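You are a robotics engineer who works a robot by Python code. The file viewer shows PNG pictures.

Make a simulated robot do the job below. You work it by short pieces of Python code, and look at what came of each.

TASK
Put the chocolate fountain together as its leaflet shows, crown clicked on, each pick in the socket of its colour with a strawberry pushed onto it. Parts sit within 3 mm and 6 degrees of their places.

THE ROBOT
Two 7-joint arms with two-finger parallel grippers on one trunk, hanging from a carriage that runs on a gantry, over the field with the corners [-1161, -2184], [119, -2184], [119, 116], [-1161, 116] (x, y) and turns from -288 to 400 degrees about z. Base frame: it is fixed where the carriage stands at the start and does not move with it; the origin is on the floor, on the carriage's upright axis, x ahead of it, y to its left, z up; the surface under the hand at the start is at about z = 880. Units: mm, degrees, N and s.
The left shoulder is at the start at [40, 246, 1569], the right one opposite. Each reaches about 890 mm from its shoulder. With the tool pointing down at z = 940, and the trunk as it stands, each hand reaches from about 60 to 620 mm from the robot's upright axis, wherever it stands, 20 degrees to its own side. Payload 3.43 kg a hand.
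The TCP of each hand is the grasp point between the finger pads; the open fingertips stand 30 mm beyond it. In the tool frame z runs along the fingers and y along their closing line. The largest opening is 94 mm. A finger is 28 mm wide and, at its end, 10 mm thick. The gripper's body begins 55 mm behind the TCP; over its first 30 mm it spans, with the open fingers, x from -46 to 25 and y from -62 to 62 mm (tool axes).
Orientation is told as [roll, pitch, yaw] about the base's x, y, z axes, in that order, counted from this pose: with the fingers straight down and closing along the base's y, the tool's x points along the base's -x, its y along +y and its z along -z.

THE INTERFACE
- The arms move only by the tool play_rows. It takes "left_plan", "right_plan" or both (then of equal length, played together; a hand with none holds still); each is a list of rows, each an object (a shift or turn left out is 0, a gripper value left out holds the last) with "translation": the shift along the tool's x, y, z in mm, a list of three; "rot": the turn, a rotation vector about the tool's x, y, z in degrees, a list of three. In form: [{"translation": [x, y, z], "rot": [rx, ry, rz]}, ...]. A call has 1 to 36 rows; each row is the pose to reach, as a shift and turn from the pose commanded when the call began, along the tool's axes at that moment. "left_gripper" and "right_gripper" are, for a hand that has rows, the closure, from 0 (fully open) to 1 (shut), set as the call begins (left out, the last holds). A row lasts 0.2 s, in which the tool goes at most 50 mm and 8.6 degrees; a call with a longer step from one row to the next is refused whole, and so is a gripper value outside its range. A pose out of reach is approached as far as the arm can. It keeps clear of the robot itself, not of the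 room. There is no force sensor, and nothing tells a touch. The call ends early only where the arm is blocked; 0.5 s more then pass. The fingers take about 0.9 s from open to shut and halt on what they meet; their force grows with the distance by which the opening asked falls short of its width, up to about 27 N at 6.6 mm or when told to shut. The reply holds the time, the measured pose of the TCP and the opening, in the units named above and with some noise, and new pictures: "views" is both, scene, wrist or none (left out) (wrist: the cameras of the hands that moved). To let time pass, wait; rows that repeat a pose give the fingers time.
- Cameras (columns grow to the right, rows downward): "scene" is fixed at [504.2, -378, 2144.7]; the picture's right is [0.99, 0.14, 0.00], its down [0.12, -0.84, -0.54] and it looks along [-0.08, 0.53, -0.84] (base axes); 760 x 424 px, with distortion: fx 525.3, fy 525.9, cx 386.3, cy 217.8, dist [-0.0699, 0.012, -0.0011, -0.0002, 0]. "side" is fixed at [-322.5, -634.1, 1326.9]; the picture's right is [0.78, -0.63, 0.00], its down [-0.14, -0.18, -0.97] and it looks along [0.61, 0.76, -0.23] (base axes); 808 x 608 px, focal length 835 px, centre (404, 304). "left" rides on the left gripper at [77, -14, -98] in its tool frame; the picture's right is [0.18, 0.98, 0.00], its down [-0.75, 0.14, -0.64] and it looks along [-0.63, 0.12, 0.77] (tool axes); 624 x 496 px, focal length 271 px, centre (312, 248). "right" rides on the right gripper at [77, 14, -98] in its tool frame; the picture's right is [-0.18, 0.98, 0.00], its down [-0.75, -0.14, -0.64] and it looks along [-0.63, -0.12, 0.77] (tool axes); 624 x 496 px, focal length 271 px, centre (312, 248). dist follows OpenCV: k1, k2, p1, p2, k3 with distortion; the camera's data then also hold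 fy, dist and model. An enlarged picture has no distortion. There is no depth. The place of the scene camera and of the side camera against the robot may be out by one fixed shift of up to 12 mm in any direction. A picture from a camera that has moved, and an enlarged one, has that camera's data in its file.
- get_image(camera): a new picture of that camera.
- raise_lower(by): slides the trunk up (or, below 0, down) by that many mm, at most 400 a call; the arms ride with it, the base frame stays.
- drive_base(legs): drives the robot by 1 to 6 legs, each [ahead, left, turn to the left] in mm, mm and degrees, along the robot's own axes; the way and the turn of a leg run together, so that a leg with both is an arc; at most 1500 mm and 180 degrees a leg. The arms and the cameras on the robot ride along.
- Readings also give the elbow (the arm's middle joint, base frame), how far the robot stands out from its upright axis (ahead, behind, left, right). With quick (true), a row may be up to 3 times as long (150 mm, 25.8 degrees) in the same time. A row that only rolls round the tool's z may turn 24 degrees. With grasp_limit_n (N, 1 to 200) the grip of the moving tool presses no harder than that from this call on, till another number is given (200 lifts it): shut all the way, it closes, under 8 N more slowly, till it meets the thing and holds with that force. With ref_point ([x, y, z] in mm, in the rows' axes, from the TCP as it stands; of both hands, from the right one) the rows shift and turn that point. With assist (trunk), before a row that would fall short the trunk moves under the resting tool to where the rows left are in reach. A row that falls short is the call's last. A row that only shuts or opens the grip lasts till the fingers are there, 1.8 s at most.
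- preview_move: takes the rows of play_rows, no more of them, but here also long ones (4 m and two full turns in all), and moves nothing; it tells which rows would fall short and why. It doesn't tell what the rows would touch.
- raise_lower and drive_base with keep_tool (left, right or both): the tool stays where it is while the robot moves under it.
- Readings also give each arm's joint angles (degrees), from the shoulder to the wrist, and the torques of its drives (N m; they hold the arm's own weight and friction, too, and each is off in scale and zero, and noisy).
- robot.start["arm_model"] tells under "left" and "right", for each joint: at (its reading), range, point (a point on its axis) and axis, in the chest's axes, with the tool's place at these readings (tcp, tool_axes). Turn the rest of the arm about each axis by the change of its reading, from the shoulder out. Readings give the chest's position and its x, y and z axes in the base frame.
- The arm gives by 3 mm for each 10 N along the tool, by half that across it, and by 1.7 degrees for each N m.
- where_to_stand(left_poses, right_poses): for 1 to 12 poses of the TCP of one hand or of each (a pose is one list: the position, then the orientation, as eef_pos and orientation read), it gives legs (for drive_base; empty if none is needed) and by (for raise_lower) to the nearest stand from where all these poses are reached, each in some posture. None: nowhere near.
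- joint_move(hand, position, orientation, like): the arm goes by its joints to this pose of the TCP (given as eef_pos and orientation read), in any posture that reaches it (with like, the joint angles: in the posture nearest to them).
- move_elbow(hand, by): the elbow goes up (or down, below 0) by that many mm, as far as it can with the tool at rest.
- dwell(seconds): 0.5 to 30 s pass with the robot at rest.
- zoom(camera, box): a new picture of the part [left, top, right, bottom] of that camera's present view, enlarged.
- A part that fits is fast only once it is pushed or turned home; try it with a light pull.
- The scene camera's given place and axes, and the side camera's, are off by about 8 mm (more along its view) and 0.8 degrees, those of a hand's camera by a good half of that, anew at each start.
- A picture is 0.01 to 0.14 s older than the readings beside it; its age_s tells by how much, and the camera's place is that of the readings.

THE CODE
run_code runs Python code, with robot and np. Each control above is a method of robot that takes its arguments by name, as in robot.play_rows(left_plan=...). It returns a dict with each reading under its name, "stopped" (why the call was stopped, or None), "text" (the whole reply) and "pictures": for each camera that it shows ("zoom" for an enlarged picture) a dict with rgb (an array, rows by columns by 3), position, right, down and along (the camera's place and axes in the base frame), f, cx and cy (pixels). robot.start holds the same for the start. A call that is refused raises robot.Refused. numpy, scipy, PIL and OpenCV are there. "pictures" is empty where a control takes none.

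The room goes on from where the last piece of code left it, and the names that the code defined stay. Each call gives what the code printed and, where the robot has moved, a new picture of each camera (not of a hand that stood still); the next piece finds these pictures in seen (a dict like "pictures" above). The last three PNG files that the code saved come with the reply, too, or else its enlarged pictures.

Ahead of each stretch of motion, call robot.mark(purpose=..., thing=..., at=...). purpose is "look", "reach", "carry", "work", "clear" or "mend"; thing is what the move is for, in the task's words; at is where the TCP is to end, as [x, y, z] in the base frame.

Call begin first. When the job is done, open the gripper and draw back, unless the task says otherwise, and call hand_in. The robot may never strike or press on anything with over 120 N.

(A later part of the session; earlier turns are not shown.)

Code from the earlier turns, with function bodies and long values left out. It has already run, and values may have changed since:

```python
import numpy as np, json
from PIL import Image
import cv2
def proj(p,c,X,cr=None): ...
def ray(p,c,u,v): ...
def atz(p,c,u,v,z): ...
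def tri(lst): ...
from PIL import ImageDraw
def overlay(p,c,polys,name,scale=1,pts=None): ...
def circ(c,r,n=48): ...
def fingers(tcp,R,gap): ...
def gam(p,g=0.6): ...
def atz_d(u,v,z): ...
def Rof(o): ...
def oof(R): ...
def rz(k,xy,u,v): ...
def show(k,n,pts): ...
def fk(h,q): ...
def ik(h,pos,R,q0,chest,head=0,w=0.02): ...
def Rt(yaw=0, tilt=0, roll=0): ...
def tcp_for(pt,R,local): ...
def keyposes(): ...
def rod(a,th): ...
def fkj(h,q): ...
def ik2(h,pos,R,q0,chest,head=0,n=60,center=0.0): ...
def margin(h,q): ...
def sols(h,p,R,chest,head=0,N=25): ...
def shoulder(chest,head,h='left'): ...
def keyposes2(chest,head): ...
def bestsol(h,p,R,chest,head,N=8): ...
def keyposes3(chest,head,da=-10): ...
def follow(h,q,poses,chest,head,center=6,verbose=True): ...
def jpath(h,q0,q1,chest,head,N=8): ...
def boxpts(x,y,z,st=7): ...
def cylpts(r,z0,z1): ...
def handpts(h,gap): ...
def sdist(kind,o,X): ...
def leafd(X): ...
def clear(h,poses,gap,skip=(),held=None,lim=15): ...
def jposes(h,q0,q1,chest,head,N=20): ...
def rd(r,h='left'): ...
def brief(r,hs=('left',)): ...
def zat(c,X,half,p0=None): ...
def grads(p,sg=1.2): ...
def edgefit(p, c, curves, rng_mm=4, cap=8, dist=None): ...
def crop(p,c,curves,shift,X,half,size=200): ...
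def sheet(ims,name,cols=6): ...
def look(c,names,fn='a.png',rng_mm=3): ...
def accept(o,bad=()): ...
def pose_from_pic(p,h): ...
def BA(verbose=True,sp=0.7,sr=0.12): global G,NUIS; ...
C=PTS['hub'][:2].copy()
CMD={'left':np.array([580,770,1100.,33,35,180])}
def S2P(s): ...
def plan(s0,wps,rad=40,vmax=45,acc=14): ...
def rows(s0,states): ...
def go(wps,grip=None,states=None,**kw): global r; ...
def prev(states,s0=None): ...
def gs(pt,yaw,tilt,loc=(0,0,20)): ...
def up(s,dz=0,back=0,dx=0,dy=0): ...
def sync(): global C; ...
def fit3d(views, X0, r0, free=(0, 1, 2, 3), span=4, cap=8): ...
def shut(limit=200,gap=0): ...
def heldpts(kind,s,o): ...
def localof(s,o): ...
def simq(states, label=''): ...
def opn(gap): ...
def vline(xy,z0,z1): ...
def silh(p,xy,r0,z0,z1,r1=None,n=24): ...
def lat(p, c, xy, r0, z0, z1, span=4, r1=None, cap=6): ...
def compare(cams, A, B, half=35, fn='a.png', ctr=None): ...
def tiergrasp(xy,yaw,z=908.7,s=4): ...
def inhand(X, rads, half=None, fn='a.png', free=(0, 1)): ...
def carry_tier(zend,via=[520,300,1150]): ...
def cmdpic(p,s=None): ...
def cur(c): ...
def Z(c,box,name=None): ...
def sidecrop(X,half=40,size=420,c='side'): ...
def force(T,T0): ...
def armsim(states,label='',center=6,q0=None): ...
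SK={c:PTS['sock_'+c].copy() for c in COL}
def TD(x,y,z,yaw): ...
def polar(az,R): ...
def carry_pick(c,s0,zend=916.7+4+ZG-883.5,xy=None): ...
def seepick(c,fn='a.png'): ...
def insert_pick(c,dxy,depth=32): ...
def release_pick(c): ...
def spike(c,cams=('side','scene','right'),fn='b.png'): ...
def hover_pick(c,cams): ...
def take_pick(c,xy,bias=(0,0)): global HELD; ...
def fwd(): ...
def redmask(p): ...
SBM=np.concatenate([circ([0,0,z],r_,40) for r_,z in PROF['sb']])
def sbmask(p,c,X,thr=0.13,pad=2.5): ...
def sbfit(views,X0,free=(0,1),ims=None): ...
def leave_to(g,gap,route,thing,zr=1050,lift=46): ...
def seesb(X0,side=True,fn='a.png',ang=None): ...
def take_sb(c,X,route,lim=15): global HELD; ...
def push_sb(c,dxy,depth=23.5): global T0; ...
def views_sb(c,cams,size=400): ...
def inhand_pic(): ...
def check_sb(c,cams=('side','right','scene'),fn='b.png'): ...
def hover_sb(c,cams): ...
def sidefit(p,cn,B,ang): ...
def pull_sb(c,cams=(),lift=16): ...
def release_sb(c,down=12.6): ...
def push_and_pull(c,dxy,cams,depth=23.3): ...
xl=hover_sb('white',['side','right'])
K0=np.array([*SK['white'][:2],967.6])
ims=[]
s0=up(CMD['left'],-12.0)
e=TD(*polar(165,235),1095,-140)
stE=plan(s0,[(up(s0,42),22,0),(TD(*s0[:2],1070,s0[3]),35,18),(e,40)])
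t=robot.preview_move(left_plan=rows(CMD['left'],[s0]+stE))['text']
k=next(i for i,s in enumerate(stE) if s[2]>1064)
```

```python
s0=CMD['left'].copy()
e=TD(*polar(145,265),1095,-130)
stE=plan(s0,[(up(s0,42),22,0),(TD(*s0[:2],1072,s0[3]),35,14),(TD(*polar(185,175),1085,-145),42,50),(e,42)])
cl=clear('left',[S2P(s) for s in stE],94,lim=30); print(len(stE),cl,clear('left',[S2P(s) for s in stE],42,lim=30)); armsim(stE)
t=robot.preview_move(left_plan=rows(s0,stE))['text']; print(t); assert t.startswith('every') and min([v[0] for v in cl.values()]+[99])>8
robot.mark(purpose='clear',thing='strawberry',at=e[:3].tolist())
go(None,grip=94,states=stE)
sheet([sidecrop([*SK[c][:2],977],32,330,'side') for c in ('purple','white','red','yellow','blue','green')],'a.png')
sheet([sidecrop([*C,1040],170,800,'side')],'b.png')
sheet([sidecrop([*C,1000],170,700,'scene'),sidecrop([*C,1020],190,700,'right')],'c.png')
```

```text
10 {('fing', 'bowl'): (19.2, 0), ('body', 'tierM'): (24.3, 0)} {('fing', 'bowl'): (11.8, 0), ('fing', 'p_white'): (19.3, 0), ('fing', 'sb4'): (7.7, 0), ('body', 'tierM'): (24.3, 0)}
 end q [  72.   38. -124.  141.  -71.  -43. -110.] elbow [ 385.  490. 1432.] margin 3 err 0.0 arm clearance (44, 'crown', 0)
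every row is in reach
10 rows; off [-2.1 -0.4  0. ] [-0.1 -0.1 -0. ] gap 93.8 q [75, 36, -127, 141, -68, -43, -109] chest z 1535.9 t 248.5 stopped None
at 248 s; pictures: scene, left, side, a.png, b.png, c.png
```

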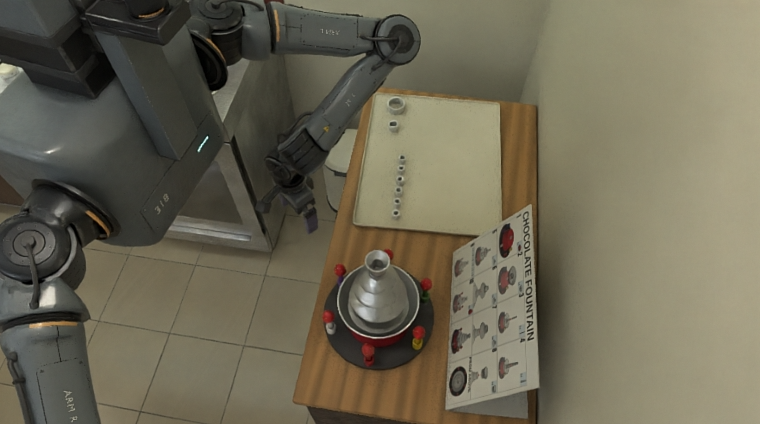

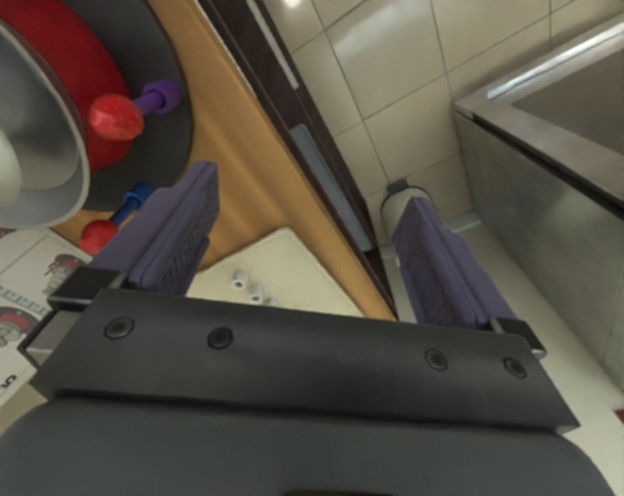

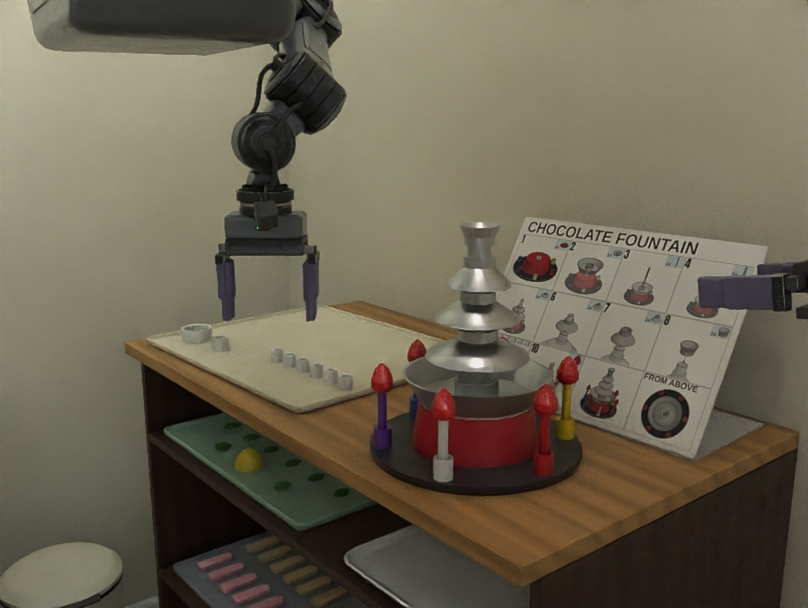

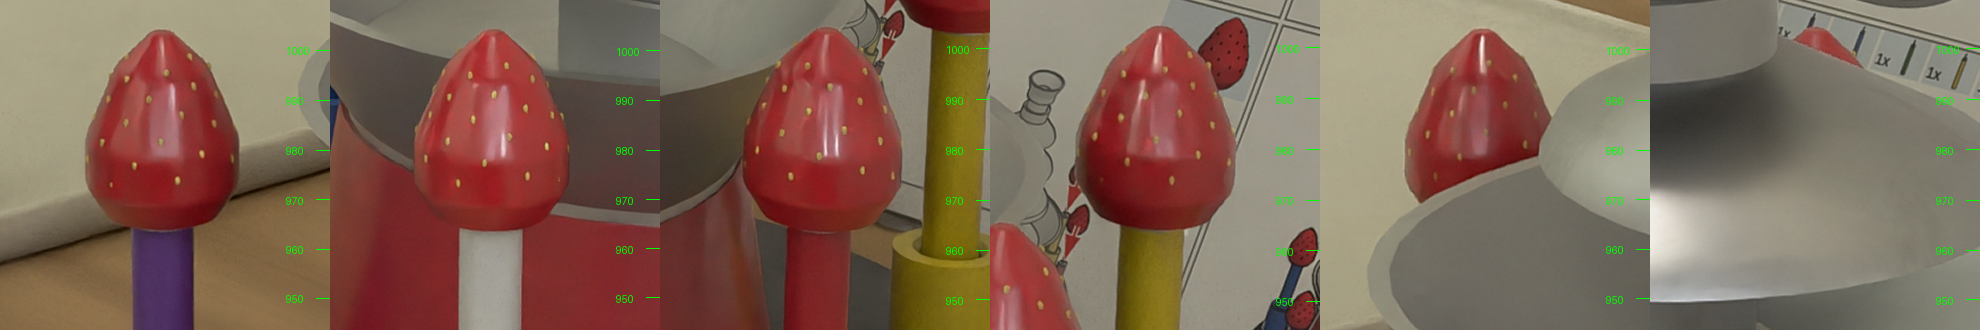

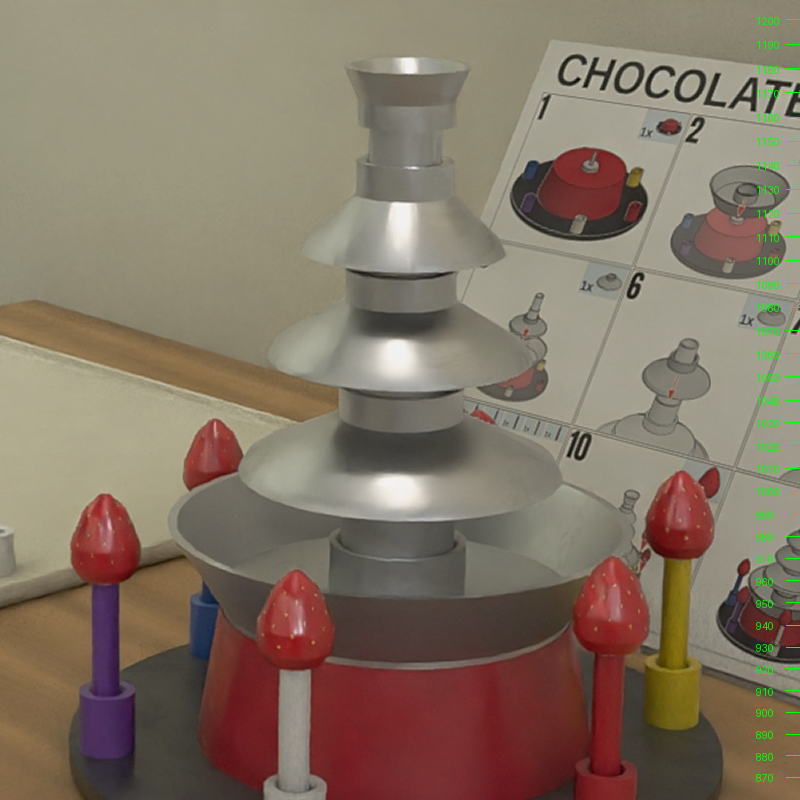

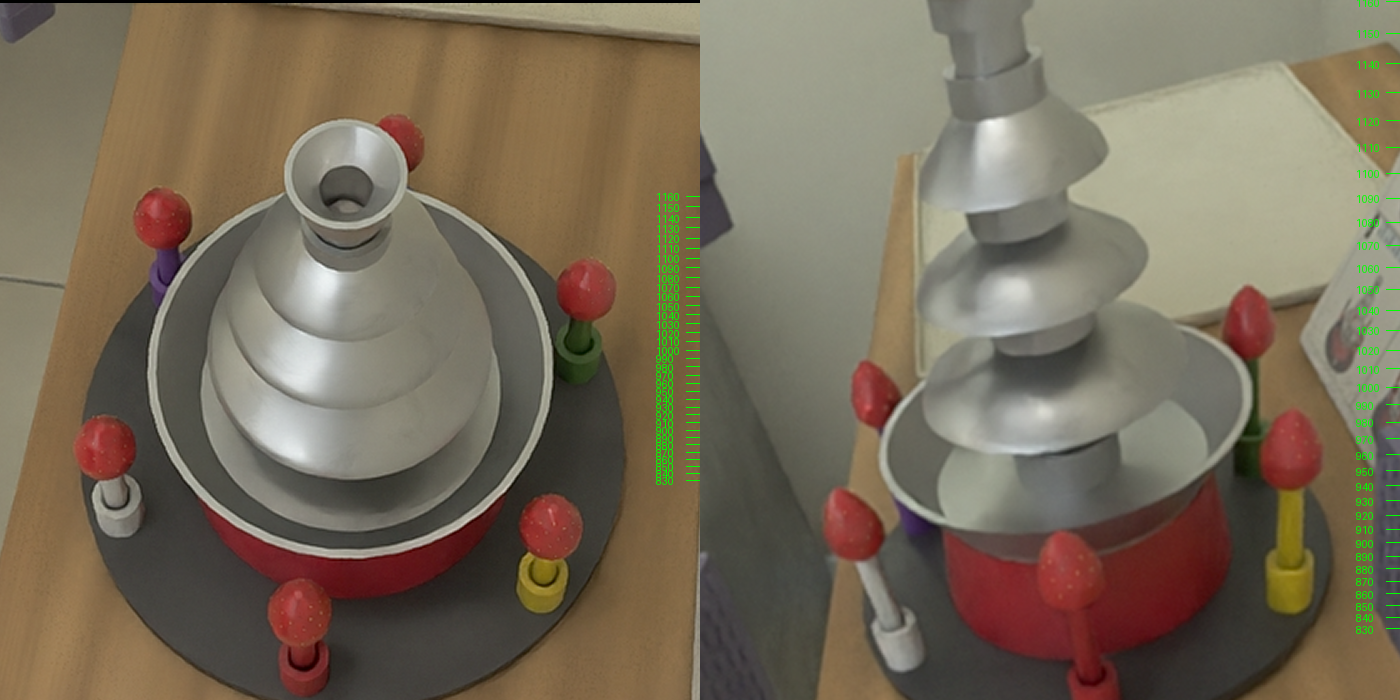

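```python
p=robot.zoom(camera='side',box=[560,310,750,455])['pictures']['zoom']; Image.fromarray(p['rgb']).save('a.png')
sheet([sidecrop([*C,1150],45,500,'side'),sidecrop([*SK['green'][:2],960],55,500,'right'),sidecrop([*SK['blue'][:2],950],60,500,'left')],'b.png')
```

```text
at 248 s; pictures: a.png, b.png
```

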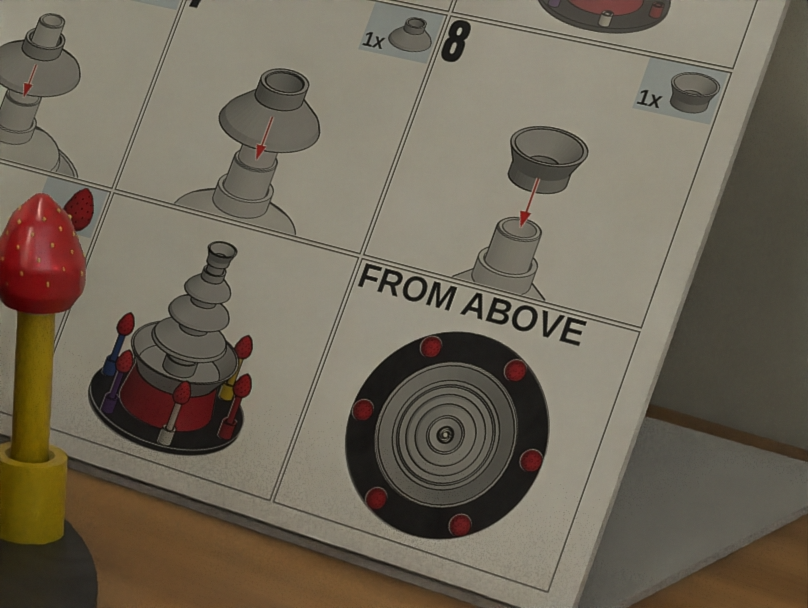

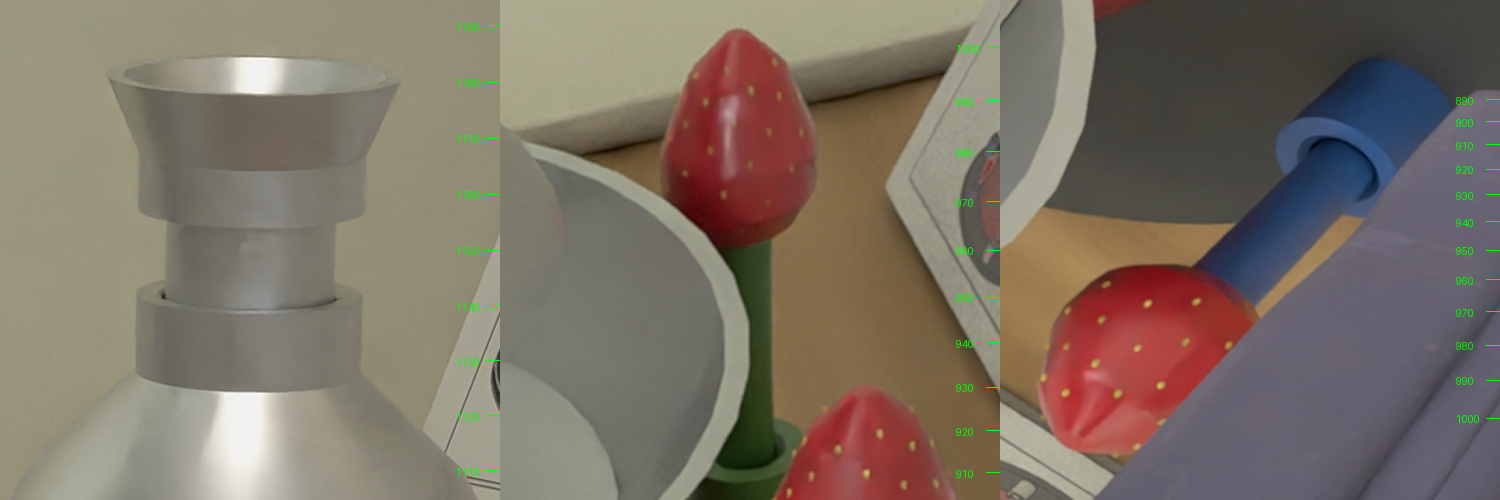

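Request:
hand_in()

```text
Handed in.
```

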